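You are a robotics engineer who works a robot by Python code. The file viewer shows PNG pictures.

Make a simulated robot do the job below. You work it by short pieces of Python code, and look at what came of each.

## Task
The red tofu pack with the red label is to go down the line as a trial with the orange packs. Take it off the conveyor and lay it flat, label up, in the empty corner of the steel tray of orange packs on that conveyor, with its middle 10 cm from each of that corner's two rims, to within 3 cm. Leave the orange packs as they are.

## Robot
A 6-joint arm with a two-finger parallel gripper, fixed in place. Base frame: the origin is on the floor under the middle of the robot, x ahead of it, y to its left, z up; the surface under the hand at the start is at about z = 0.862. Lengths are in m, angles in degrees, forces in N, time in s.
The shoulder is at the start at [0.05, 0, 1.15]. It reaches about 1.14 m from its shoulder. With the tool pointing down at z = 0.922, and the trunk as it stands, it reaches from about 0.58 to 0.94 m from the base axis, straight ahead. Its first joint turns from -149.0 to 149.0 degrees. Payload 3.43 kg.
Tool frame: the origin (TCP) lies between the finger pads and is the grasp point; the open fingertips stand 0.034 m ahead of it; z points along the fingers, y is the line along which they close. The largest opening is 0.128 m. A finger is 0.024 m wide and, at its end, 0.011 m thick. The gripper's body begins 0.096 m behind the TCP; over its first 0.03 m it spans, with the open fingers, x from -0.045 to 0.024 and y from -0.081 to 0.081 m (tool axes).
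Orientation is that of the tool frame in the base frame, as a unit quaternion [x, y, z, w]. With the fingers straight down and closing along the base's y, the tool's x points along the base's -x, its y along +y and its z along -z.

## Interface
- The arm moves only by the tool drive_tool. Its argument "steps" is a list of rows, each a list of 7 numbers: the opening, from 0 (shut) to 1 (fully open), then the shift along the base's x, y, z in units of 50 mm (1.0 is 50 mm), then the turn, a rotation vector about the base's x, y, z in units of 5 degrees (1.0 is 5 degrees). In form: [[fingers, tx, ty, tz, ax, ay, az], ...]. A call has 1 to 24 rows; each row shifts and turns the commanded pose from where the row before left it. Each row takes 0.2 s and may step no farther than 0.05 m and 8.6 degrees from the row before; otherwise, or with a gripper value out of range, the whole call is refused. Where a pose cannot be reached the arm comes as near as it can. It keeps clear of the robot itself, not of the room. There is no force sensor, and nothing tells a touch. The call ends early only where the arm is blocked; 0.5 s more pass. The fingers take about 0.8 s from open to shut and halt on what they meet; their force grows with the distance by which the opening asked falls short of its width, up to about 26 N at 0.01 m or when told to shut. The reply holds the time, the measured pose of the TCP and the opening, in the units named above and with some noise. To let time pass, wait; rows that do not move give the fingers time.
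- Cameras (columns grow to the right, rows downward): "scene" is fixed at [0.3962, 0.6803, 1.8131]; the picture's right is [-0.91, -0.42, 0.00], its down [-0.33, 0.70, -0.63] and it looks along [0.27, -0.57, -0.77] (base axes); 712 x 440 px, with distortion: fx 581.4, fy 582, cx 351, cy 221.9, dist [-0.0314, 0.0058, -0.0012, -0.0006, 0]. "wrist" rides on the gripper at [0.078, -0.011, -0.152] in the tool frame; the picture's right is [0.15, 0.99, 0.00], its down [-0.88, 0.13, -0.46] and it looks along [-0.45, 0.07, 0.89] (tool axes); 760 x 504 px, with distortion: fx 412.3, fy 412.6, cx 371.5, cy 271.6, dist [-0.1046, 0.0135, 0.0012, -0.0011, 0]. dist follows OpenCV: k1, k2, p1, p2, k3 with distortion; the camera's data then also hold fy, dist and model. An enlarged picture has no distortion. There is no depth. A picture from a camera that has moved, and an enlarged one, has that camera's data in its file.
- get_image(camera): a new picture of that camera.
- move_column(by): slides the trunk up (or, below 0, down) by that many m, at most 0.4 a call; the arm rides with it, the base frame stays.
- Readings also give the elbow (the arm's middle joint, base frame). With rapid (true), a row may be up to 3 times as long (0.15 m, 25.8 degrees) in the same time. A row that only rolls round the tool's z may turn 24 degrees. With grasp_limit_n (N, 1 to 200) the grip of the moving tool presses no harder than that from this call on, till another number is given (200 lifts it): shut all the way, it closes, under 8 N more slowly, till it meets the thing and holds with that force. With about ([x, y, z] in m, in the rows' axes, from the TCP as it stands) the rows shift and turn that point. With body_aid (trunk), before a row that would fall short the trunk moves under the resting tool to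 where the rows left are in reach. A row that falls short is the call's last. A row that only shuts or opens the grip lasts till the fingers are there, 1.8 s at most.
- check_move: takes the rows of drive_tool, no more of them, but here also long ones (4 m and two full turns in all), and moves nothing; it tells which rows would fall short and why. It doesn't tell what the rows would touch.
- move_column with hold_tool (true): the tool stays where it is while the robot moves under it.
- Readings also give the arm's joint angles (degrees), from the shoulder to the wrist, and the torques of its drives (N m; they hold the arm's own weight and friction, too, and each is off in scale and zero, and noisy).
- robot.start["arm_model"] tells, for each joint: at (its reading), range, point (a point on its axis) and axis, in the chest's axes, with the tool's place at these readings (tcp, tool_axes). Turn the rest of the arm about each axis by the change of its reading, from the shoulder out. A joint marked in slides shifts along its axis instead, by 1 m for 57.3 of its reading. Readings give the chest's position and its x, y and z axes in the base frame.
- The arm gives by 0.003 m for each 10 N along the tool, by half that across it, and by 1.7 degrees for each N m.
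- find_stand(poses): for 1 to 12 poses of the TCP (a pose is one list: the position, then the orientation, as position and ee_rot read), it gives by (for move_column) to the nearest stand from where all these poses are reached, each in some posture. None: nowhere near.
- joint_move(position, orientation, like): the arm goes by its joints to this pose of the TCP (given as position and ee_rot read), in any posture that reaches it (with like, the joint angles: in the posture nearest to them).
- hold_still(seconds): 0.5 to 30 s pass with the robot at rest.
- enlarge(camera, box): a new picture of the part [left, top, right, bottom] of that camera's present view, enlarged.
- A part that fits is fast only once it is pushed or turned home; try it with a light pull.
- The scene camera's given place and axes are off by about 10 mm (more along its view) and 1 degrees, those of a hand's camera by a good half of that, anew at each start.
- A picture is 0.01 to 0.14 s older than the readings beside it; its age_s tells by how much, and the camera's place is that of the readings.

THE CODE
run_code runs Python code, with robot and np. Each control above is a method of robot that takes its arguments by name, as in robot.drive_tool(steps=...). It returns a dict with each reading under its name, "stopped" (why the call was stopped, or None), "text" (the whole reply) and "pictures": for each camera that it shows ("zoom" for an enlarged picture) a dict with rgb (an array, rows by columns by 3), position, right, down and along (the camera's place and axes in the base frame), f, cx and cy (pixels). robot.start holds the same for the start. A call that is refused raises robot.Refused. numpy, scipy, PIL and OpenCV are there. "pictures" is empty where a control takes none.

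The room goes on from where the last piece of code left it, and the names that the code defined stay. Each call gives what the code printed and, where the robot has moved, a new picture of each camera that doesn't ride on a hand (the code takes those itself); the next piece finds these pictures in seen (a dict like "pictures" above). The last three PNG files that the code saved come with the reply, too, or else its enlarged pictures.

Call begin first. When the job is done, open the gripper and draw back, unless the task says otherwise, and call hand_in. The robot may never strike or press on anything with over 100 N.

Request:
begin()

```text
The code runs in /workdir/runs/start0.
time: 0.0
position: [0.758, -0.3177, 1.0875]
ee_rot: [0.0, 1.0, 0.0, 0.0]
gripper_width: 0.128
joint angles: [24.2, 103.3, 0.0, 15.9, 0.0, -103.3, -24.2]
joint torques: [0.97, 25.64, 0.33, 6.91, -0.05, -0.18, 0.11]
elbow: [0.6673, -0.2776, 1.3129]
trunk travel left (down, up): [-0.625, 0.085]
chest position: [-0.0008, 0.0001, 1.1507]
chest axes: [[1.0, -0.0002, 0.0001], [0.0002, 1.0, 0.0], [-0.0001, 0.0, 1.0]]
at 0 s; pictures: scene
```

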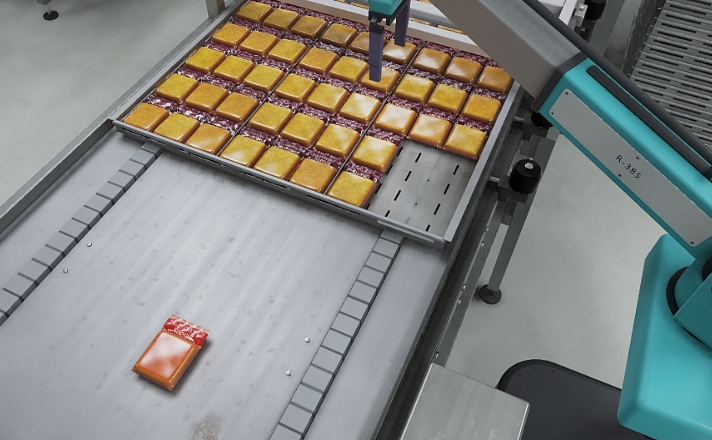

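```python
from PIL import Image
import cv2
print(robot.start.keys())
print(robot.start['arm_model'])
def save(p,name,s=1):
    im=Image.fromarray(p['rgb'].astype(np.uint8))
    if s!=1: im=im.resize((int(im.width*s),int(im.height*s)),Image.LANCZOS)
    im.save(name)
def info(p): return {k:v for k,v in p.items() if k!='rgb'}
sc=robot.get_image(camera='scene')['pictures']['scene']
print(info(sc))
w=robot.get_image(camera='wrist')['pictures']['wrist']
print(info(w))
save(w,'w.png')
z1=robot.enlarge(camera='scene',box=[110,295,240,405])['pictures']['zoom'];save(z1,'z1.png')
z2=robot.enlarge(camera='scene',box=[320,110,520,270])['pictures']['zoom'];save(z2,'z2.png')
print(info(z1),z1['rgb'].shape)
```

```text
dict_keys(['stopped', 'text', 'time', 'position', 'ee_rot', 'gripper_width', 'joint angles', 'joint torques', 'elbow', 'trunk travel left (down, up)', 'chest position', 'chest axes', 'pictures', 'arm_model'])
{'at': [24.16, 103.33, 0.0, 15.9, 0.0, -103.34, -24.15], 'range': [[-147.0, 147.0], [38.0, 138.0], [0.0, 0.0], [0.0, 22.0], [-164.0, 164.0], [-115.0, 115.0], [-172.0, 172.0]], 'point': [[0.0501, 0.0, -0.1298], [0.0501, 0.0, 0.0002], [0.4052, -0.1593, 0.0924], [0.6693, -0.2778, 0.161], [0.6693, -0.2778, 0.161], [0.7581, -0.3176, 0.184], [0.7581, -0.3176, 0.119]], 'axis': [[-0.0001, 0.0, -1.0], [-0.4093, -0.9124, 0.0], [0.0, 0.0, 0.0], [0.8878, -0.3983, 0.2306], [0.8878, -0.3983, 0.2306], [-0.4093, -0.9124, 0.0001], [-0.0001, 0.0, -1.0]], 'slides': [False, False, False, True, False, False, False], 'tcp': [0.7581, -0.3176, -0.062], 'tool_axes': [[-1.0, 0.0002, 0.0001], [0.0002, 1.0, 0.0], [-0.0001, 0.0, -1.0]]}
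{'position': array([0.3962, 0.6803, 1.8131]), 'right': array([-0.9053, -0.4247,  0.    ]), 'down': array([-0.3285,  0.7004, -0.6337]), 'along': array([ 0.2691, -0.5737, -0.7736]), 'f': 581.4, 'cx': 351.0, 'cy': 221.9, 'fy': 582.0, 'dist': array([-0.0314,  0.0058, -0.0012, -0.0006,  0.    ]), 'model': 'radial', 'age_s': 0.118}
{'position': array([ 0.6806, -0.3294,  1.2405]), 'right': array([-0.1461,  0.9893,  0.001 ]), 'down': array([0.8808, 0.1295, 0.4555]), 'along': array([ 0.4505,  0.0675, -0.8902]), 'f': 412.3, 'cx': 371.5, 'cy': 271.6, 'fy': 412.6, 'dist': array([-0.1046,  0.0135,  0.0012, -0.0011,  0.    ]), 'model': 'radial', 'age_s': 0.025}
{'position': array([0.3962, 0.6803, 1.8131]), 'right': array([-0.9053, -0.4247,  0.    ]), 'down': array([-0.3285,  0.7004, -0.6337]), 'along': array([ 0.2691, -0.5737, -0.7736]), 'f': 2308.1, 'cx': 1058.8, 'cy': -290.8, 'age_s': 0.118} (443, 712, 3)
at 0 s; pictures: w.png, z1.png, z2.png
```

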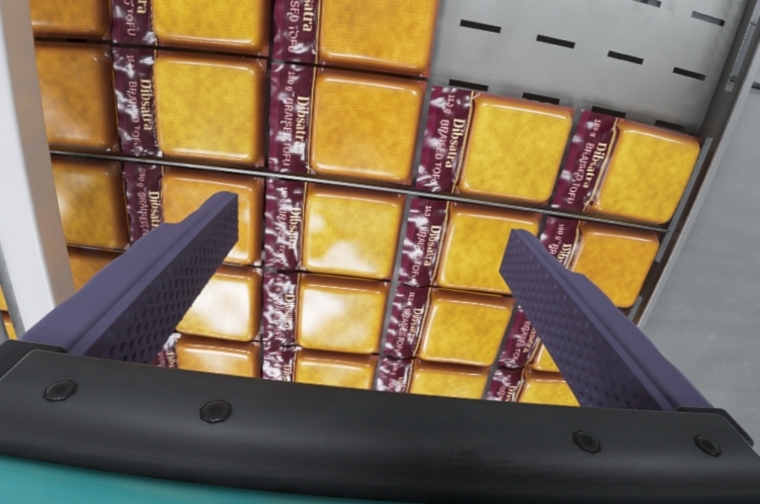

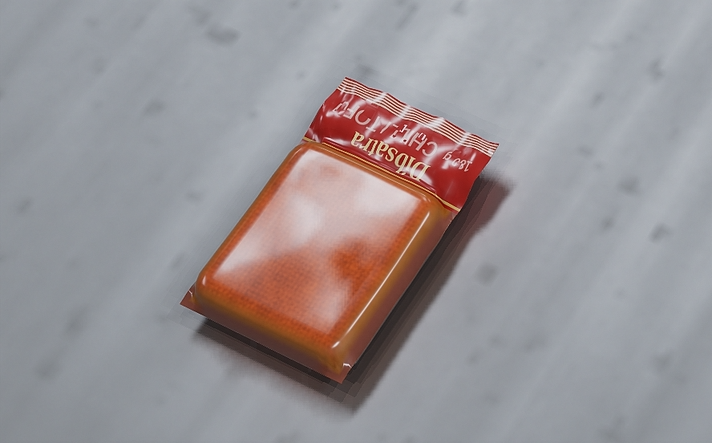

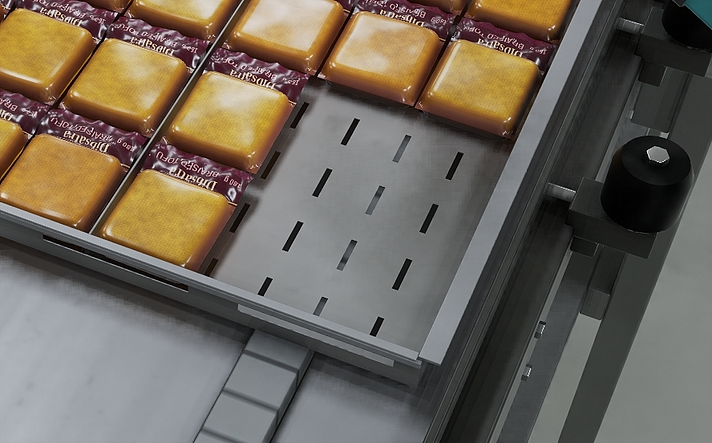

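```python
def ray(p,u,v):
    fy=p.get('fy',p['f'])
    K=np.array([[p['f'],0,p['cx']],[0,fy,p['cy']],[0,0,1.]])
    d=p.get('dist',None)
    if d is not None:
        x,y=cv2.undistortPointsIter(np.array([[[u,v]]],float),K,np.array(d,float),None,None,(3,50,1e-9))[0,0]
    else: x,y=(u-p['cx'])/p['f'],(v-p['cy'])/fy
    r=x*np.array(p['right'])+y*np.array(p['down'])+np.array(p['along'])
    return np.array(p['position']),r/np.linalg.norm(r)
def onz(p,u,v,z):
    o,r=ray(p,u,v); return o+r*(z-o[2])/r[2]
def proj(p,X):
    X=np.array(X,float)-p['position']
    c=np.array([X@p['right'],X@p['down'],X@p['along']])
    K=np.array([[p['f'],0,p['cx']],[0,p.get('fy',p['f']),p['cy']],[0,0,1.]])
    return cv2.projectPoints(c[None],np.zeros(3),np.zeros(3),K,np.array(p.get('dist',np.zeros(5)),float))[0][0,0]
def tri(obs):
    A=np.zeros((3,3));b=np.zeros(3);R=[]
    for p,u,v in obs:
        o,r=ray(p,u,v);M=np.eye(3)-np.outer(r,r);A+=M;b+=M@o;R.append((o,M))
    X=np.linalg.solve(A,b)
    return X,[round(float(np.linalg.norm(M@(X-o))),4) for o,M in R]
np.set_printoptions(precision=4,suppress=True)
for z in (0.83,0.85):
  print(z)
  for uv in [(345,77),(499,144),(341,383),(180,303)]: print(onz(z1,*uv,z))
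  for uv in [(420,358),(0,205),(600,10),(510,138),(320,80),(205,270)]: print('tray',onz(z2,*uv,z+0.03))
print(robot.start['text'])
```

```text
0.83
[0.9546 0.3085 0.83  ]
[0.8661 0.3074 0.83  ]
[0.8626 0.4371 0.83  ]
[0.9517 0.437  0.83  ]
tray [ 0.5345 -0.065   0.86  ]
tray [ 0.895  -0.0687  0.86  ]
tray [ 0.5194 -0.5114  0.86  ]
tray [ 0.5437 -0.3185  0.86  ]
tray [ 0.7148 -0.3172  0.86  ]
tray [ 0.7159 -0.0759  0.86  ]
0.85
[0.9432 0.3161 0.85  ]
[0.8565 0.3149 0.85  ]
[0.8531 0.442  0.85  ]
[0.9404 0.4419 0.85  ]
tray [ 0.5316 -0.0494  0.88  ]
tray [ 0.8845 -0.053   0.88  ]
tray [ 0.5168 -0.4864  0.88  ]
tray [ 0.5406 -0.2976  0.88  ]
tray [ 0.7081 -0.2962  0.88  ]
tray [ 0.7092 -0.06    0.88  ]
time: 0.0
position: [0.758, -0.3177, 1.0875]
ee_rot: [0.0, 1.0, 0.0, 0.0]
gripper_width: 0.128
joint angles: [24.2, 103.3, 0.0, 15.9, 0.0, -103.3, -24.2]
joint torques: [0.97, 25.64, 0.33, 6.91, -0.05, -0.18, 0.11]
elbow: [0.6673, -0.2776, 1.3129]
trunk travel left (down, up): [-0.625, 0.085]
chest position: [-0.0008, 0.0001, 1.1507]
chest axes: [[1.0, -0.0002, 0.0001], [0.0002, 1.0, 0.0], [-0.0001, 0.0, 1.0]]
at 0 s; pictures: none, as the robot has not moved
```

```python
from scipy.spatial.transform import Rotation as Rot
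st={'r':robot.start}
def R_yaw(yaw,pitch=0):
    return Rot.from_euler('z',yaw,degrees=True)*Rot.from_euler('y',pitch,degrees=True)*Rot.from_quat([0,1,0,0])
cmd={'p':np.array(robot.start['position']),'R':Rot.from_quat(robot.start['ee_rot']),'g':1.0}
def rows_to(p,R=None,g=None,step=0.04,astep=7,p0=None,R0=None):
    p0=cmd['p'] if p0 is None else p0; R0=cmd['R'] if R0 is None else R0
    R=R0 if R is None else R; g=cmd['g'] if g is None else g
    d=np.array(p)-p0; rv=(R*R0.inv()).as_rotvec(degrees=True)
    n=int(max(1,np.ceil(np.linalg.norm(d)/step),np.ceil(np.linalg.norm(rv)/astep)))
    return [[float(g),*map(float,d/n/0.05),*map(float,rv/n/5)] for i in range(n)]
for yaw in (0,90,-90):
    print(yaw,robot.find_stand(poses=[[0.90,0.39,0.85,*R_yaw(yaw).as_quat()],[0.90,0.39,1.0,*R_yaw(yaw).as_quat()],[0.64,-0.17,0.86,*R_yaw(yaw).as_quat()],[0.64,-0.17,1.0,*R_yaw(yaw).as_quat()]])['text'])
print(robot.check_move(steps=rows_to([0.62,-0.15,1.0875]))['text'])
print(robot.check_move(steps=rows_to([0.85,0.38,1.0875]))['text'])
```

```text
0 by: None
90 by: None
-90 by: None
would fall short: row 3, 4, 5, 6 (row 3: the arm would meet the robot's body; short by 0.023 m and 0.0 degrees; the last pose is in reach with the trunk moved by 0.05 m; with body_aid the robot looks for a place from which the rows are in reach)
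would fall short: row 4, 5, 6, 7, 8, 9, 10, 11, 12, 13, 14, 15, 16, 17, 18 (row 4: the arm would meet the robot's body; short by 0.025 m and 0.0 degrees; the last pose is in reach with the trunk moved by 0.05 m; with body_aid the robot looks for a place from which the rows are in reach)
at 0 s; pictures: scene
```

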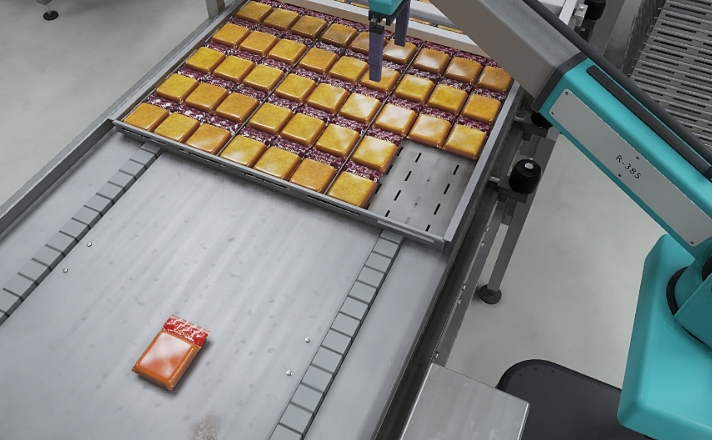

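```python
def sync(r):
    st['r']=r
def show(r):
    print('t',r['time'],'pos',r['position'],'rot',r['ee_rot'],'w',r['gripper_width'],'stop',r['stopped'],'q',r['joint angles'],'tq',r['joint torques'],'chest',r['chest position'])
def go(p,R=None,g=None,step=0.04,astep=7,check=True,**kw):
    rows=rows_to(p,R,g,step,astep)
    for i in range(0,len(rows),24):
        part=rows[i:i+24]
        if check:
            t=robot.check_move(steps=part)['text']
            if 'would fall short' in t:
                print('NOT MOVED',t); return None
        r=robot.drive_tool(steps=part,**kw)
        a=np.array(part)
        cmd['p']=cmd['p']+a[:,1:4].sum(0)*0.05
        cmd['R']=Rot.from_rotvec(a[:,4:7].sum(0)*5,degrees=True)*cmd['R']
        cmd['g']=part[-1][0]
        if r['stopped']:
            cmd['p']=np.array(r['position']);cmd['R']=Rot.from_quat(r['ee_rot']);break
    show(r);st['r']=r
    return r
def col(by,**kw):
    r=robot.move_column(by=by,**kw);show(r);st['r']=r
    cmd['p']=np.array(r['position']);cmd['R']=Rot.from_quat(r['ee_rot'])
    return r
def wrist(name=None,s=1):
    p=robot.get_image(camera='wrist')['pictures']['wrist']
    if name: save(p,name,s)
    return p
col(0.08)
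print(robot.check_move(steps=rows_to([0.66,-0.15,1.08],R_yaw(0)))['text'])
r=go([0.66,-0.15,1.08],R_yaw(0))
w1=wrist('w1.png',1.5)
```

```text
t 1.5 pos [0.7577, -0.3184, 1.1664] rot [0.0, 1.0, 0.0, 0.0] w 0.128 stop None q [24.2, 103.5, 0.0, 15.9, 0.0, -103.5, -24.2] tq [1.06, 26.03, 0.25, 7.04, -0.03, -0.26, 0.11] chest [0.0006, -0.0014, 1.2277]
every row is in reach
t 3.2 pos [0.6593, -0.1478, 1.0805] rot [0.0, 1.0, -0.001, 0.001] w 0.128 stop None q [13.6, 99.0, 0.0, 6.6, -0.1, -98.9, -13.6] tq [1.5, 21.0, 0.32, 4.91, 0.01, -0.29, 0.1] chest [0.0007, -0.0016, 1.2277]
at 3 s; pictures: scene, w1.png
```

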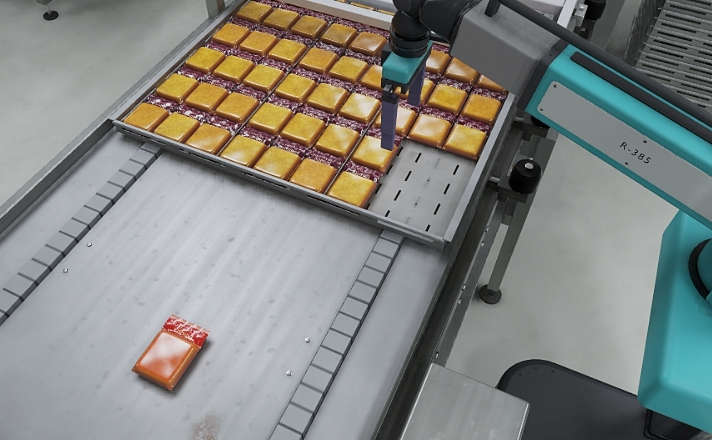

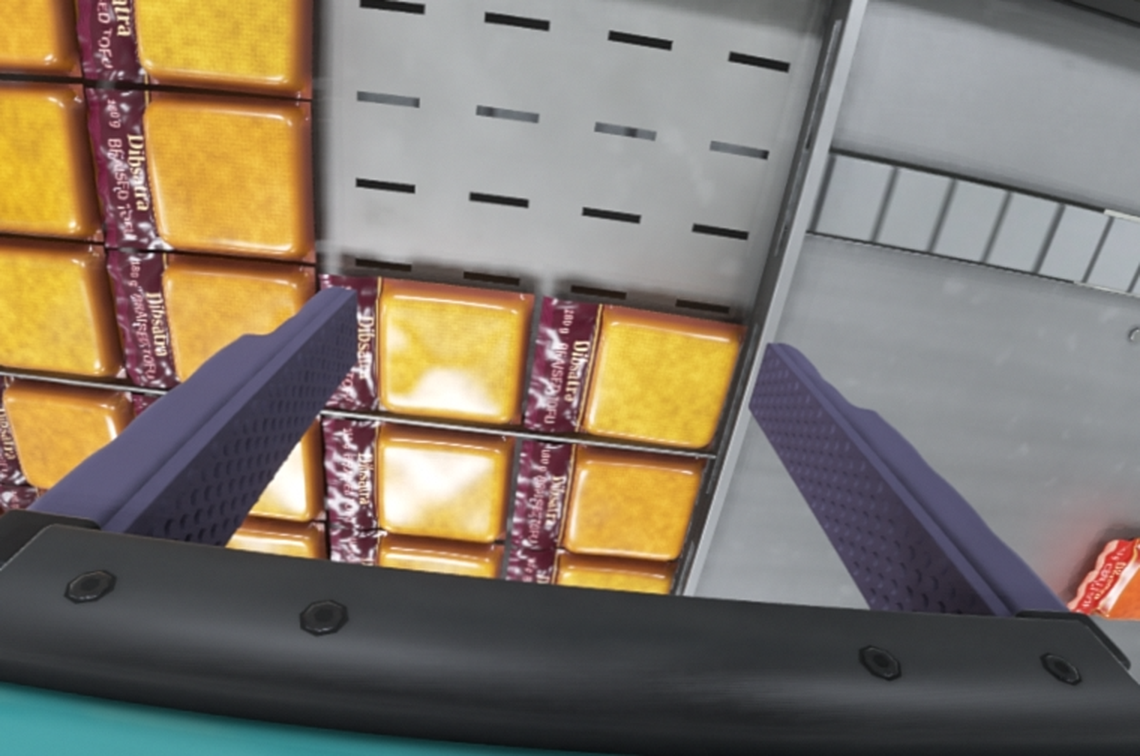

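```python
r=go([0.63,-0.08,1.06],R_yaw(-90))
w2=wrist('w2.png',1.5)
r=go([0.66,-0.14,1.0],R_yaw(-90))
w3=wrist('w3.png',1.5)
r=go([0.70,0.03,1.06],R_yaw(-90))
w4=wrist('w4.png',1.5)
```

```text
t 6.3 pos [0.6315, -0.0785, 1.0627] rot [0.708, 0.706, 0.0, 0.002] w 0.128 stop None q [7.7, 97.9, 0.0, 4.0, -0.2, -97.7, 82.4] tq [1.2, 20.61, 0.34, 4.54, 0.14, -0.12, 0.12] chest [0.0007, -0.0014, 1.2277]
t 7.4 pos [0.6604, -0.1382, 1.0004] rot [0.706, 0.708, 0.0, 0.001] w 0.128 stop None q [12.8, 91.7, 0.0, 6.1, 0.1, -91.6, 77.1] tq [0.74, 21.18, -0.11, 1.79, -0.13, -0.09, 0.13] chest [0.0004, -0.0012, 1.2277]
t 9.1 pos [0.7002, 0.0307, 1.0642] rot [0.706, 0.708, 0.0, 0.002] w 0.128 stop None q [-2.8, 97.2, 0.0, 7.8, -0.1, -97.1, 92.7] tq [0.87, 21.76, 0.1, 4.02, 0.09, -0.16, 0.17] chest [0.0005, -0.0012, 1.2277]
at 9 s; pictures: scene, w2.png, w3.png, w4.png
```

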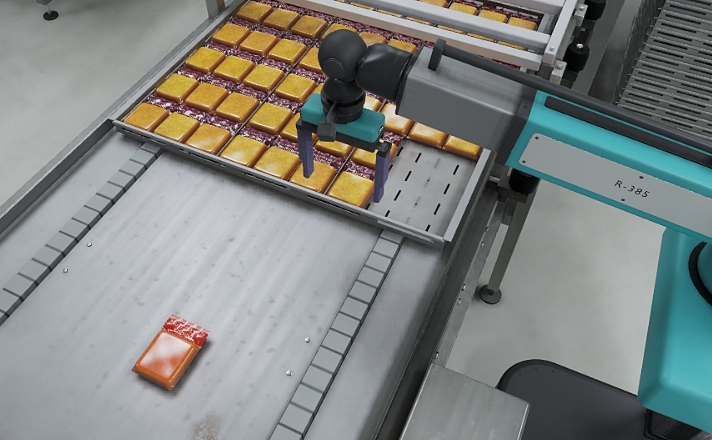

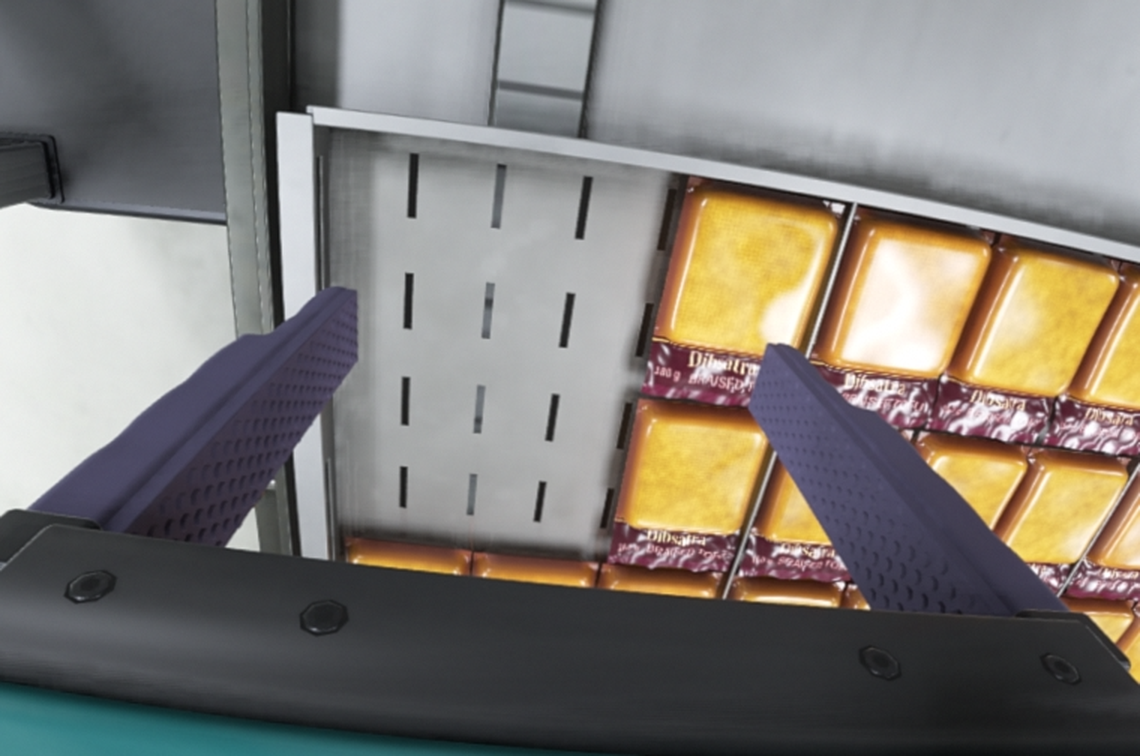

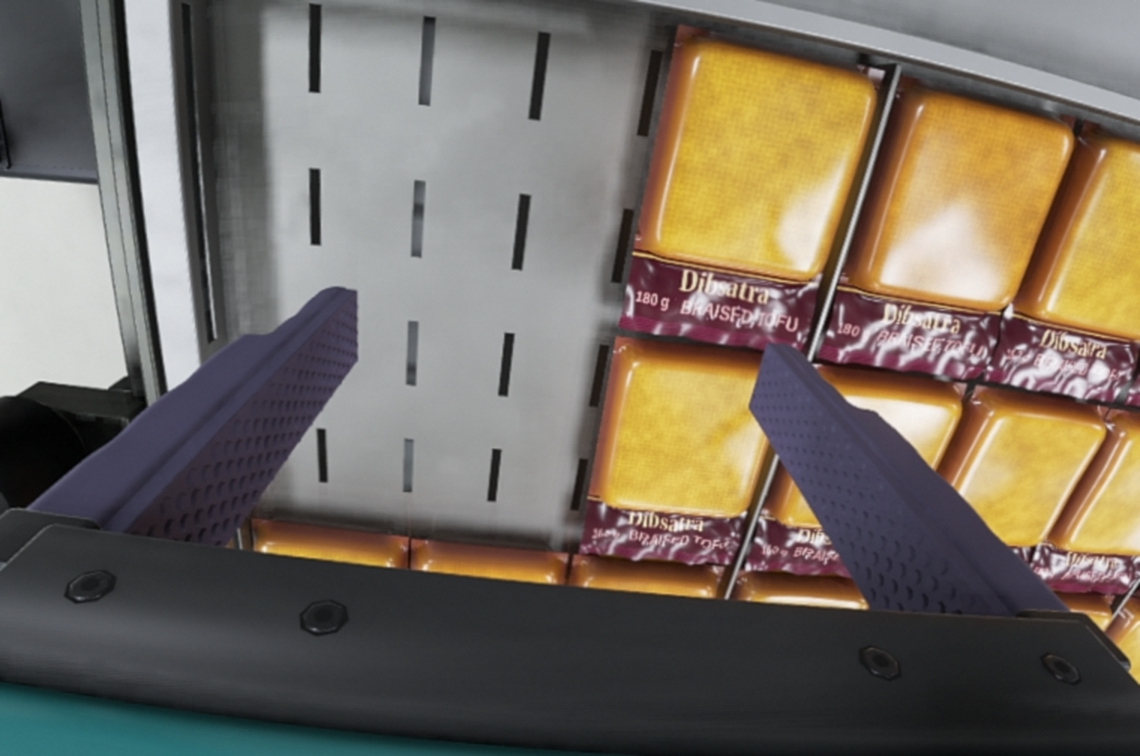

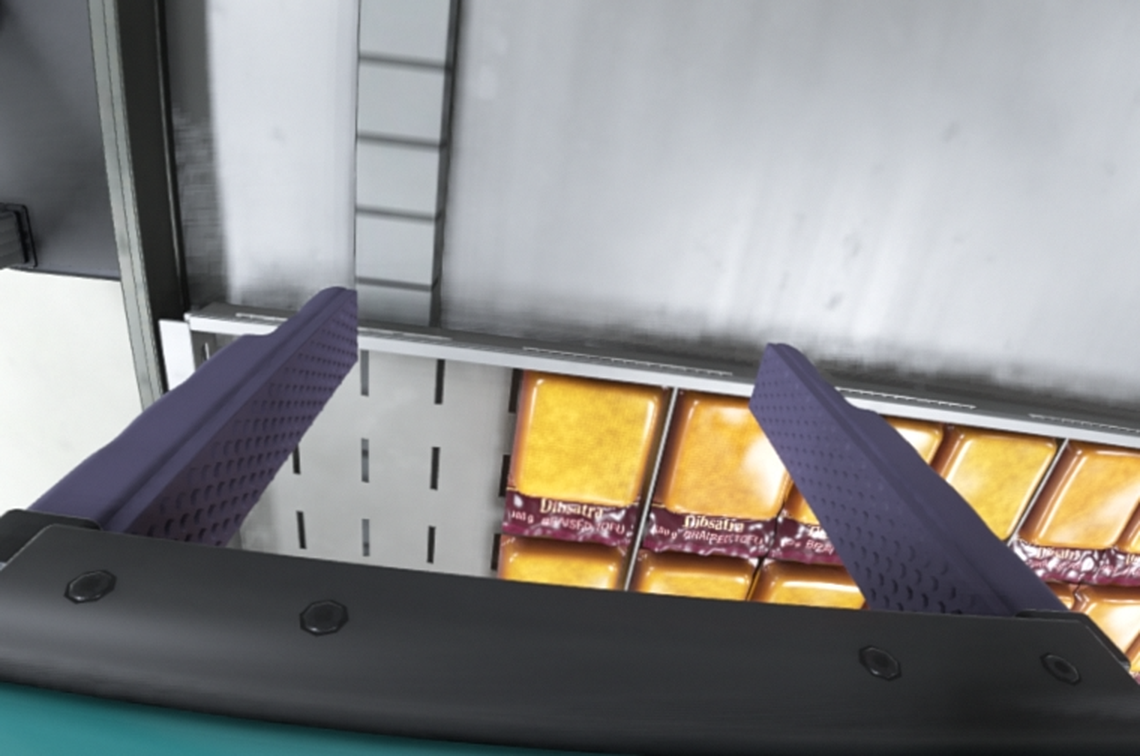

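```python
def P(p,U,V,s=1.5): return (p,(U+.5)/s-.5,(V+.5)/s-.5)
S={'A1':[P(w2,412,186),P(w3,315,48),P(w1,758,62)],
'A3':[P(w2,584,207),P(w3,539,76),P(w1,720,231)],
'B2':[P(w2,488,310),P(w3,418,219),P(w4,365,460),P(w1,625,131)],
'B3':[P(w2,568,320),P(w3,521,232),P(w4,435,468),P(w1,611,215)],
'C2':[P(w2,479,409),P(w3,412,353),P(w4,366,537),P(w1,507,114)],
'C3':[P(w2,553,417),P(w3,507,364),P(w4,431,544),P(w1,499,200)],
'D3':[P(w2,539,501),P(w3,494,475),P(w1,385,185)],
'rimouter':[P(w2,277,112),P(w4,160,320)],
'rimfront':[P(w2,308,106),P(w4,185,314)],
'div':[P(w2,855,204),P(w3,898,66),P(w4,674,389),P(w1,712,457)],
}
for k,v in S.items():
    print(k,*tri(v), *(tri([o for o in v if o[0] is not w1]) if len(v)>2 else ''))
print(tri([P(w2,277,112),P(w4,160,320),(z2,419,358)]))
print(tri([P(w2,488,310),P(w3,418,219),(z2,375,200)]))
```

```text
A1 [ 0.5464 -0.0548  0.8646] [0.0023, 0.0032, 0.0016] [ 0.5528 -0.0527  0.8863] [0.0005, 0.0005]
A3 [ 0.6408 -0.0533  0.8628] [0.0026, 0.0025, 0.0019] [ 0.6412 -0.0516  0.8857] [0.0, 0.0]
B2 [ 0.5952 -0.1201  0.8707] [0.0015, 0.0031, 0.0028, 0.0028] [ 0.5978 -0.1153  0.8818] [0.0006, 0.001, 0.0015]
B3 [ 0.6417 -0.1196  0.8704] [0.0017, 0.0031, 0.0027, 0.003] [ 0.6428 -0.115   0.8812] [0.0004, 0.0013, 0.0015]
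C2 [ 0.5957 -0.1855  0.8703] [0.0014, 0.0027, 0.0028, 0.0023] [ 0.5983 -0.1783  0.8818] [0.0007, 0.0011, 0.0016]
C3 [ 0.6425 -0.1848  0.8698] [0.0014, 0.0026, 0.0027, 0.0025] [ 0.6434 -0.1781  0.8808] [0.0006, 0.0011, 0.0014]
D3 [ 0.6426 -0.253   0.8638] [0.0014, 0.0007, 0.001] [ 0.6426 -0.2407  0.8818] [0.0004, 0.0004]
rimouter [ 0.4942 -0.0234  0.9119] [0.0006, 0.0006]
rimfront [ 0.5075 -0.0193  0.9092] [0.0004, 0.0004]
div [ 0.777  -0.0278  0.8963] [0.002, 0.0038, 0.0034, 0.004] [ 0.7739 -0.0257  0.9057] [0.001, 0.0015, 0.0025]
(array([ 0.5148, -0.0123,  0.9403]), [0.0121, 0.002, 0.0124])
(array([ 0.6036, -0.0964,  0.9643]), [0.0088, 0.0091, 0.0107])
at 9 s; pictures: none, as the robot has not moved
```

```python
def R_l(yaw,lx=0,ly=0): return Rot.from_euler('y',ly,degrees=True)*Rot.from_euler('x',lx,degrees=True)*R_yaw(yaw)
r=go([0.80,0.36,1.06],R_l(-90,10))
w5=wrist('w5.png',1.5)
r=go([0.885,0.39,1.02],R_l(-90,22))
w6=wrist('w6.png',1.5)
r=go([0.86,0.30,1.04],R_l(0,0))
w7=wrist('w7.png',1.5)
```

```text
t 11.3 pos [0.7981, 0.3631, 1.0617] rot [0.705, 0.704, 0.059, -0.061] w 0.128 stop None q [-23.2, 95.4, 0.0, 17.2, 9.0, -91.6, 113.8] tq [1.01, 27.64, 0.38, 3.71, 0.28, -0.05, 0.06] chest [0.0006, -0.0016, 1.2277]
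t 12.4 pos [0.8858, 0.3925, 1.0219] rot [0.694, 0.694, 0.134, -0.136] w 0.128 stop None q [-19.7, 91.5, 0.0, 21.1, 20.9, -84.4, 108.8] tq [0.62, 28.49, -0.05, 2.18, 0.37, -0.04, 0.17] chest [0.0002, -0.0014, 1.2277]
t 15.7 pos [0.8595, 0.3021, 1.0408] rot [0.001, 1.0, 0.002, -0.001] w 0.128 stop None q [-20.5, 94.0, 0.0, 19.9, 0.1, -94.1, 20.5] tq [0.85, 27.9, 0.15, 3.0, -0.1, -0.27, 0.19] chest [0.0007, -0.0013, 1.2277]
at 16 s; pictures: scene, w5.png, w6.png, w7.png
```

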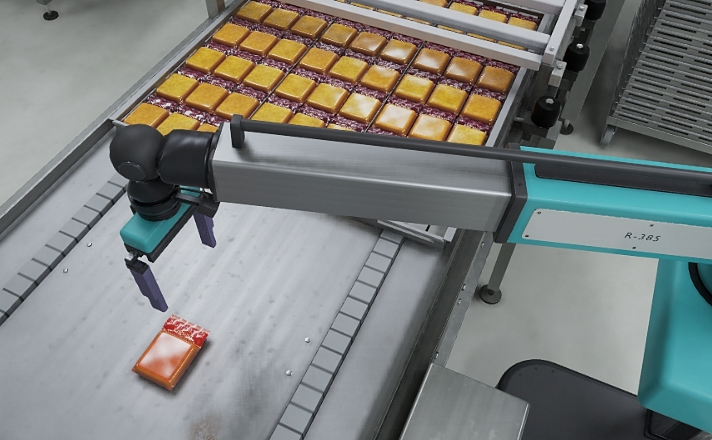

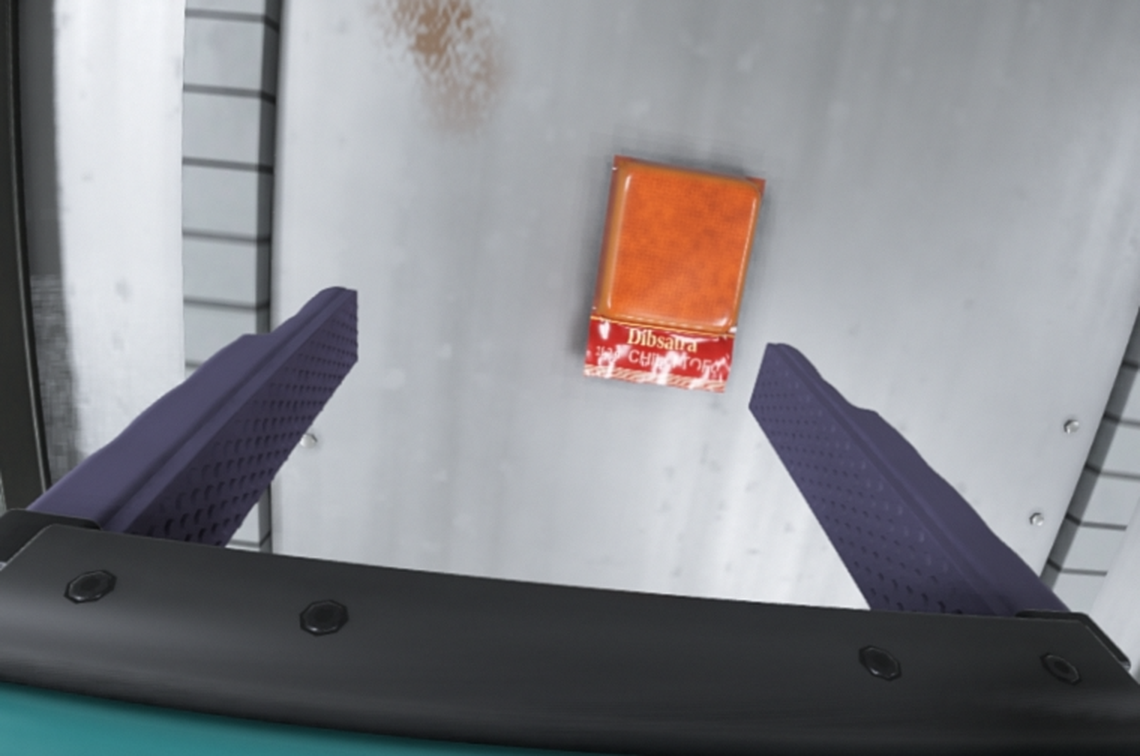

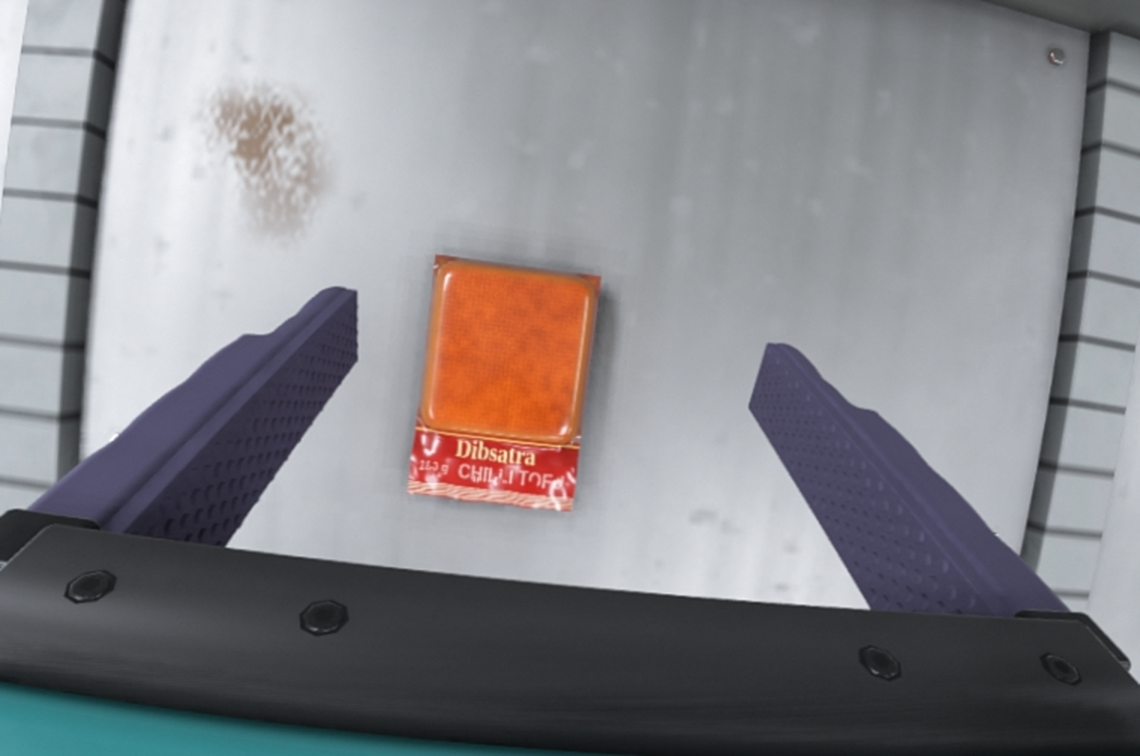

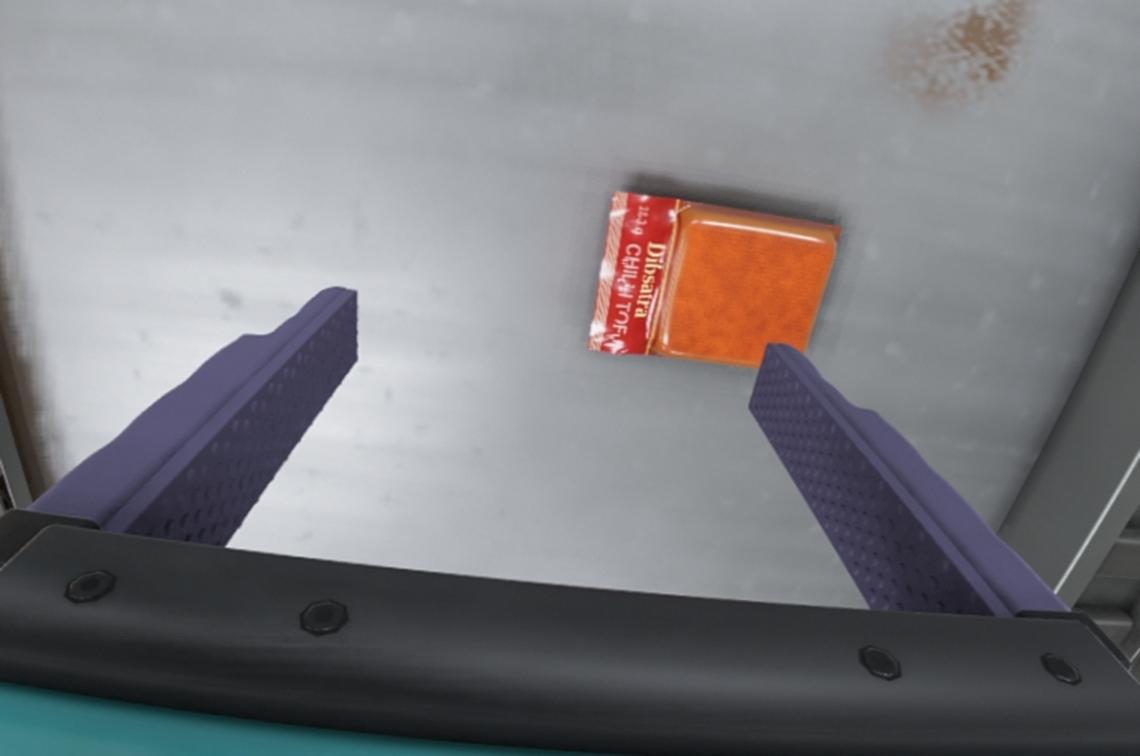

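```python
from scipy.optimize import least_squares
F={
'A1':[P(w2,412,186),P(w3,315,48),P(w1,758,62)],
'A2':[P(w2,498,196),P(w3,427,61),P(w1,739,150)],
'A3':[P(w2,584,207),P(w3,539,76),P(w1,720,231)],
'B1':[P(w2,408,301),P(w3,315,207),P(w1,640,40),(z2,402,274)],
'B2':[P(w2,488,310),P(w3,418,219),P(w4,365,460),P(w1,625,131),(z2,346,255)],
'B3':[P(w2,568,320),P(w3,521,232),P(w4,435,468),P(w1,611,215),(z2,292,236)],
'C1':[P(w2,405,401),P(w4,301,530),P(w1,517,20),(z2,428,219)],
'C2':[P(w2,479,409),P(w3,412,353),P(w4,366,537),P(w1,507,114),(z2,375,200)],
'C3':[P(w2,553,417),P(w3,507,364),P(w4,431,544),P(w1,499,200),(z2,322,183)],
'D1':[P(w2,403,487),P(w3,322,455),(z2,454,166)],
'D2':[P(w2,472,494),P(w3,408,465),P(w1,388,99),(z2,401,149)],
'D3':[P(w2,539,501),P(w3,494,475),P(w1,385,185),(z2,350,132)],
'rimouter':[P(w2,277,112),P(w4,160,320),(z2,441,364)],
'riminner':[P(w2,311,115),P(w4,190,323),(z2,419,357)],
'div':[P(w2,855,204),P(w3,898,66),P(w4,674,389),P(w1,712,457)],
'c1':[P(w5,615,155),P(w6,435,255),P(w7,841,226),(z1,341,383)],
'c2':[P(w5,765,179),P(w6,601,276),(z1,180,303)],
'c3':[P(w5,584,375),P(w6,407,493),P(w7,614,191),(z1,499,144)],
'c4':[P(w5,724,392),P(w6,573,511),P(w7,588,350),(z1,345,77)],
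'b1':[P(w5,1071,426),(sc,66,270.5)],
'b2':[P(w5,1036,519),(sc,89.5,244.5)],
'b3':[P(w5,309,440),(sc,289,373)],
}
def is_scene(p): return abs(p['position'][2]-1.8131)<1e-3
def corr(p,x):
    d=x[6:12] if is_scene(p) else x[0:6]
    M=np.array([p['right'],p['down'],p['along']]).T
    M2=M@Rot.from_rotvec(d[3:6]).as_matrix()
    q=dict(p);q['position']=np.array(p['position'])+M@d[:3];q['right'],q['down'],q['along']=M2.T
    return q
def ba(F):
    keys=list(F)
    x0=np.concatenate([np.zeros(12)]+[tri(F[k])[0] for k in keys])
    def res(x):
        out=[]
        for i,k in enumerate(keys):
            X=x[12+3*i:15+3*i]
            for p,u,v in F[k]:
                out+=list((proj(corr(p,x),X)-[u,v])/(1.0*max(1,p['f']/900)))
        out+=list(x[0:3]/0.005)+list(x[3:6]/0.008)+list(x[6:9]/0.012)+list(x[9:12]/0.015)
        return np.array(out)
    s=least_squares(res,x0,loss='soft_l1')
    print('rms',np.sqrt(np.mean(s.fun**2)),s.x[:12])
    pts={k:s.x[12+3*i:15+3*i] for i,k in enumerate(keys)}
    for k in keys: print(k,pts[k],[np.round(np.linalg.norm(proj(corr(p,s.x),pts[k])-[u,v]),1) for p,u,v in F[k]])
    return s.x[:12],pts
cal,pts=ba(F)
```

```text
rms 3.225848847527506 [-0.0008  0.0078  0.0038  0.0115 -0.0002  0.0159  0.0009 -0.0073  0.0031
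 -0.0119  0.0136  0.002 ]
A1 [ 0.5528 -0.0568  0.8794] [np.float64(1.0), np.float64(1.3), np.float64(0.5)]
A2 [ 0.5979 -0.0568  0.8794] [np.float64(0.8), np.float64(0.8), np.float64(0.3)]
A3 [ 0.6429 -0.0569  0.8788] [np.float64(0.7), np.float64(0.6), np.float64(0.7)]
B1 [ 0.5523 -0.12    0.8783] [np.float64(0.8), np.float64(0.5), np.float64(0.2), np.float64(0.3)]
B2 [ 0.5976 -0.1202  0.8773] [np.float64(0.8), np.float64(0.4), np.float64(0.6), np.float64(0.2), np.float64(0.4)]
B3 [ 0.6429 -0.1203  0.8773] [np.float64(1.1), np.float64(0.4), np.float64(0.6), np.float64(0.3), np.float64(0.5)]
C1 [ 0.5519 -0.1838  0.8766] [np.float64(0.9), np.float64(0.4), np.float64(0.8), np.float64(1.2)]
C2 [ 0.5973 -0.1839  0.8766] [np.float64(0.6), np.float64(0.4), np.float64(0.7), np.float64(0.2), np.float64(0.7)]
C3 [ 0.6428 -0.1839  0.8763] [np.float64(0.7), np.float64(0.1), np.float64(0.6), np.float64(0.3), np.float64(0.9)]
D1 [ 0.5519 -0.2462  0.878 ] [np.float64(0.6), np.float64(0.3), np.float64(0.7)]
D2 [ 0.597  -0.2475  0.8764] [np.float64(0.3), np.float64(0.6), np.float64(0.4), np.float64(0.6)]
D3 [ 0.642  -0.2478  0.8763] [np.float64(0.5), np.float64(0.2), np.float64(0.4), np.float64(0.1)]
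rimouter [ 0.4946 -0.0262  0.909 ] [np.float64(0.2), np.float64(0.4), np.float64(0.7)]
riminner [ 0.5107 -0.0262  0.9083] [np.float64(0.7), np.float64(0.7), np.float64(0.6)]
div [ 0.7764 -0.0327  0.9033] [np.float64(0.3), np.float64(1.0), np.float64(1.2), np.float64(2.7)]
c1 [0.8238 0.4451 0.881 ] [np.float64(0.6), np.float64(0.2), np.float64(0.4), np.float64(1.5)]
c2 [0.9066 0.445  0.8811] [np.float64(0.7), np.float64(0.5), np.float64(1.0)]
c3 [0.8236 0.3261 0.8864] [np.float64(0.8), np.float64(0.4), np.float64(0.7), np.float64(2.0)]
c4 [0.9068 0.326  0.8848] [np.float64(1.8), np.float64(0.8), np.float64(0.8), np.float64(1.9)]
b1 [1.1584 0.3285 0.8691] [np.float64(0.3), np.float64(0.6)]
b2 [1.1653 0.2557 0.8613] [np.float64(0.3), np.float64(0.6)]
b3 [0.6829 0.2833 0.9239] [np.float64(0.6), np.float64(41.5)]
at 16 s; pictures: none, as the robot has not moved
```

```python
F['b3']=[P(w5,309,440),(sc,307.5,340)]
zb=robot.enlarge(camera='scene',box=[250,320,340,390])['pictures']['zoom'];save(zb,'zb.png')
zc=robot.enlarge(camera='scene',box=[35,225,125,290])['pictures']['zoom'];save(zc,'zc.png')
zp=robot.enlarge(camera='wrist',box=[370,105,590,265])['pictures']['zoom'];save(zp,'zp.png')
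cal,pts=ba(F)
for lx in (0,5,10,15):
  print(lx,robot.find_stand(poses=[[0.865,0.395,0.895,*R_l(-90,lx).as_quat()],[0.865,0.395,1.0,*R_l(-90,lx).as_quat()],[0.61,-0.12,0.9,*R_l(-90,lx).as_quat()],[0.61,-0.12,0.98,*R_l(-90,lx).as_quat()]])['text'])
```

```text
rms 0.52518921681121 [-0.0007  0.0077  0.0041  0.0117 -0.0005  0.0154 -0.0003 -0.0048  0.0031
 -0.0102  0.0145  0.0019]
A1 [ 0.5528 -0.0569  0.879 ] [np.float64(0.9), np.float64(1.4), np.float64(0.5)]
A2 [ 0.5978 -0.0568  0.879 ] [np.float64(0.8), np.float64(0.8), np.float64(0.3)]
A3 [ 0.6429 -0.0569  0.8783] [np.float64(0.8), np.float64(0.6), np.float64(0.7)]
B1 [ 0.5523 -0.12    0.8779] [np.float64(0.8), np.float64(0.5), np.float64(0.1), np.float64(0.4)]
B2 [ 0.5976 -0.1202  0.8769] [np.float64(0.8), np.float64(0.4), np.float64(0.6), np.float64(0.2), np.float64(0.4)]
B3 [ 0.6429 -0.1204  0.8769] [np.float64(1.0), np.float64(0.4), np.float64(0.5), np.float64(0.3), np.float64(0.5)]
C1 [ 0.5519 -0.1839  0.8763] [np.float64(0.8), np.float64(0.4), np.float64(0.8), np.float64(1.2)]
C2 [ 0.5973 -0.1839  0.8763] [np.float64(0.6), np.float64(0.4), np.float64(0.7), np.float64(0.2), np.float64(0.7)]
C3 [ 0.6428 -0.1839  0.876 ] [np.float64(0.6), np.float64(0.1), np.float64(0.5), np.float64(0.2), np.float64(1.0)]
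D1 [ 0.5519 -0.2464  0.8776] [np.float64(0.6), np.float64(0.3), np.float64(0.5)]
D2 [ 0.5971 -0.2475  0.8761] [np.float64(0.2), np.float64(0.6), np.float64(0.4), np.float64(0.5)]
D3 [ 0.6421 -0.2478  0.876 ] [np.float64(0.5), np.float64(0.2), np.float64(0.4), np.float64(0.2)]
rimouter [ 0.4946 -0.0263  0.9086] [np.float64(0.2), np.float64(0.3), np.float64(0.4)]
riminner [ 0.5106 -0.0263  0.9078] [np.float64(0.7), np.float64(0.6), np.float64(0.5)]
div [ 0.7764 -0.0326  0.9029] [np.float64(0.3), np.float64(1.0), np.float64(1.2), np.float64(2.7)]
c1 [0.8237 0.4453 0.8802] [np.float64(0.7), np.float64(0.3), np.float64(0.4), np.float64(1.8)]
c2 [0.9067 0.4452 0.8802] [np.float64(0.7), np.float64(0.5), np.float64(0.9)]
c3 [0.8237 0.3261 0.8857] [np.float64(0.9), np.float64(0.3), np.float64(0.7), np.float64(1.7)]
c4 [0.9069 0.3261 0.8839] [np.float64(1.8), np.float64(0.7), np.float64(0.9), np.float64(1.8)]
b1 [1.1578 0.3288 0.8692] [np.float64(0.2), np.float64(0.5)]
b2 [1.1645 0.2563 0.8617] [np.float64(0.3), np.float64(0.6)]
b3 [0.6633 0.2606 0.8682] [np.float64(0.1), np.float64(0.2)]
0 by: None
5 by: None
10 by: None
15 by: None
at 16 s; pictures: scene, zb.png, zc.png, zp.png
```

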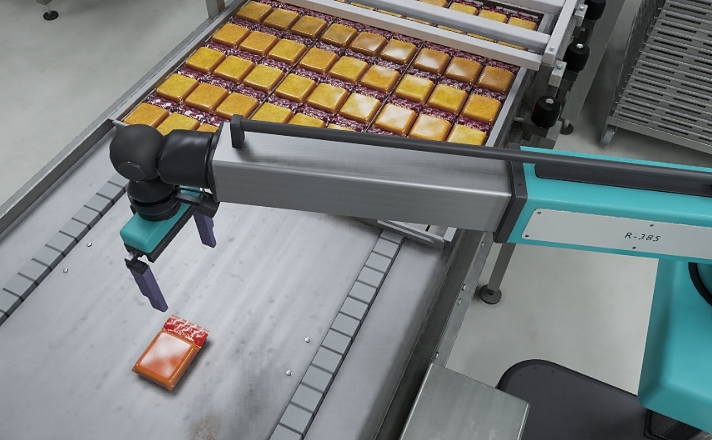

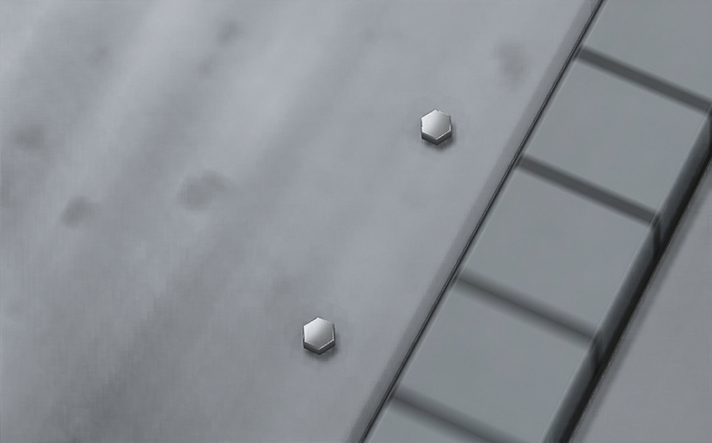

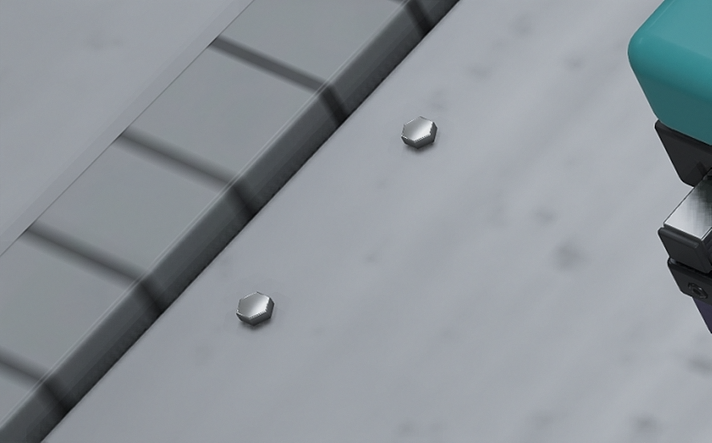

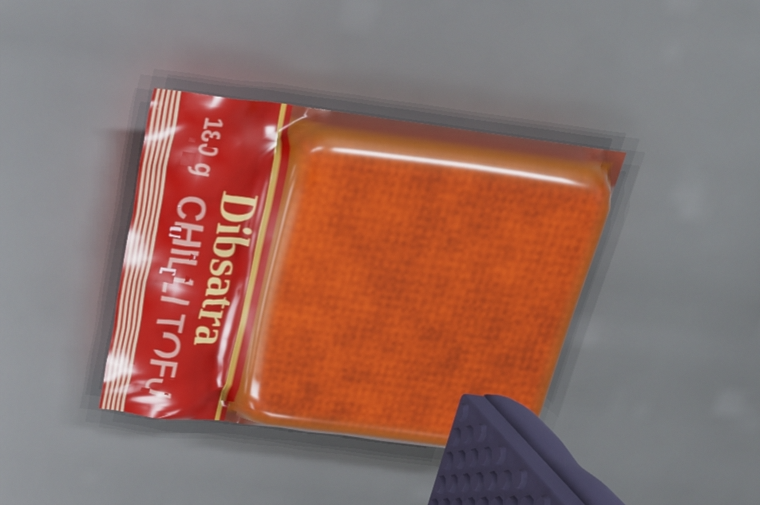

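```python
for lx in (0,5,10,15):
  for p in ([0.865,0.398,0.90],[0.865,0.398,0.98],[0.61,-0.125,0.914],[0.61,-0.125,0.98]):
    print(lx,p,robot.find_stand(poses=[[*p,*R_l(-90,lx).as_quat()]])['text'], '|', robot.check_move(steps=rows_to(p,R_l(-90,lx),step=5,astep=400))['text'][:200])
c6=corr(w6,cal);c5=corr(w5,cal);c7=corr(w7,cal)
for nm,uv in dict(a=(432,345),b=(590,360),c=(497,440),d=(515,268),l=(424,345)).items(): print(nm,onz(c6,*P(c6,*uv)[1:],0.882))
c2=corr(w2,cal)
for uv in [(311,115),(315,124),(500,144),(500,128),(850,201),(850,184),(1130,259),(1130,242),(322,400),(328,550)]: print(uv,onz(c2,*P(c2,*uv)[1:],0.908))
for uv in [(688,178),(642,394),(608,562),(346,540),(470,551)]: print('pack',uv,onz(c2,*P(c2,*uv)[1:],0.892))
```

```text
0 [0.865, 0.398, 0.9] by: None | would fall short: row 1 (row 1: joint 3 at its end (1 is at the shoulder); short by 0.037 m and 19.0 degrees; no clear posture reaches the last pose from here; it does with the tool turned by [21.0, -
0 [0.865, 0.398, 0.98] by: None | would fall short: row 1 (row 1: joint 3 at its end (1 is at the shoulder); short by 0.022 m and 16.0 degrees; no clear posture reaches the last pose from here; it does with the tool turned by [21.0, -
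0 [0.61, -0.125, 0.914] by: 0.0 | every row is in reach
0 [0.61, -0.125, 0.98] by: 0.0 | every row is in reach
5 [0.865, 0.398, 0.9] by: None | would fall short: row 1 (row 1: joint 3 at its end (1 is at the shoulder); short by 0.012 m and 5.0 degrees; no clear posture reaches the last pose from here; it does with the tool turned by [21.0, -2
5 [0.865, 0.398, 0.98] by: None | every row is in reach
5 [0.61, -0.125, 0.914] by: 0.0 | every row is in reach
5 [0.61, -0.125, 0.98] by: 0.0 | every row is in reach
10 [0.865, 0.398, 0.9] by: None | every row is in reach
10 [0.865, 0.398, 0.98] by: None | every row is in reach
10 [0.61, -0.125, 0.914] by: 0.0 | every row is in reach
10 [0.61, -0.125, 0.98] by: 0.0 | every row is in reach
15 [0.865, 0.398, 0.9] by: None | every row is in reach
15 [0.865, 0.398, 0.98] by: None | every row is in reach
15 [0.61, -0.125, 0.914] by: 0.0 | every row is in reach
15 [0.61, -0.125, 0.98] by: 0.0 | every row is in reach
a [0.8276 0.4008 0.882 ]
b [0.9064 0.4031 0.882 ]
c [0.8651 0.3576 0.882 ]
d [0.8637 0.4435 0.882 ]
l [0.8237 0.4003 0.882 ]
(311, 115) [ 0.5102 -0.0263  0.908 ]
(315, 124) [ 0.5121 -0.0301  0.908 ]
(500, 144) [ 0.5983 -0.0296  0.908 ]
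(500, 128) [ 0.5976 -0.0226  0.908 ]
(850, 201) [ 0.7706 -0.0311  0.908 ]
(850, 184) [ 0.7681 -0.0232  0.908 ]
(1130, 259) [ 0.9435 -0.0315  0.908 ]
(1130, 242) [ 0.9385 -0.0228  0.908 ]
(322, 400) [ 0.512  -0.1734  0.908 ]
(328, 550) [ 0.5107 -0.2803  0.908 ]
pack (688, 178) [ 0.6918 -0.0342  0.892 ]
pack (642, 394) [ 0.6909 -0.155   0.892 ]
pack (608, 562) [ 0.6922 -0.2805  0.892 ]
pack (346, 540) [ 0.5175 -0.2842  0.892 ]
pack (470, 551) [ 0.5998 -0.2824  0.892 ]
at 16 s; pictures: scene
```

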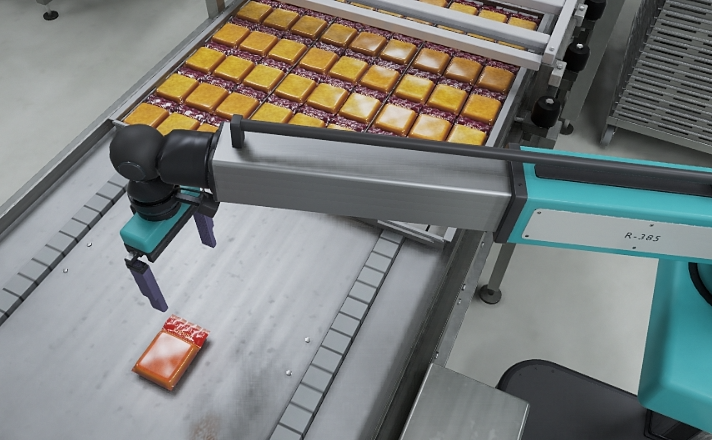

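```python
RG=R_l(-90,12)
r=go([0.85,0.36,1.03],RG)
r=go([0.865,0.394,0.955],RG,step=0.025)
w8=wrist('w8.png',1.5)
zs=robot.enlarge(camera='scene',box=[90,270,260,410])['pictures']['zoom'];save(zs,'zs.png')
c8=corr(w8,cal)
for k in ('c1','c2','c3','c4'): print(k,(proj(c8,pts[k])+.5)*1.5-.5)
```

```text
t 18.7 pos [0.8505, 0.3618, 1.0315] rot [0.704, 0.702, 0.072, -0.073] w 0.128 stop None q [-21.3, 93.0, 0.0, 19.4, 11.0, -88.8, 111.6] tq [1.02, 28.13, -0.05, 2.37, 0.29, -0.03, 0.21] chest [0.0007, -0.0013, 1.2277]
t 20.0 pos [0.8645, 0.3964, 0.9552] rot [0.703, 0.704, 0.072, -0.072] w 0.128 stop None q [-23.0, 88.0, 0.0, 21.0, 11.0, -83.6, 112.1] tq [0.9, 29.4, -0.07, -0.33, 0.31, 0.0, 0.12] chest [0.0005, -0.0014, 1.2277]
c1 [459.5251 199.7526]
c2 [678.0492 230.4464]
c3 [430.3428 502.2204]
c4 [630.5965 522.2495]
at 20 s; pictures: scene, w8.png, zs.png
```

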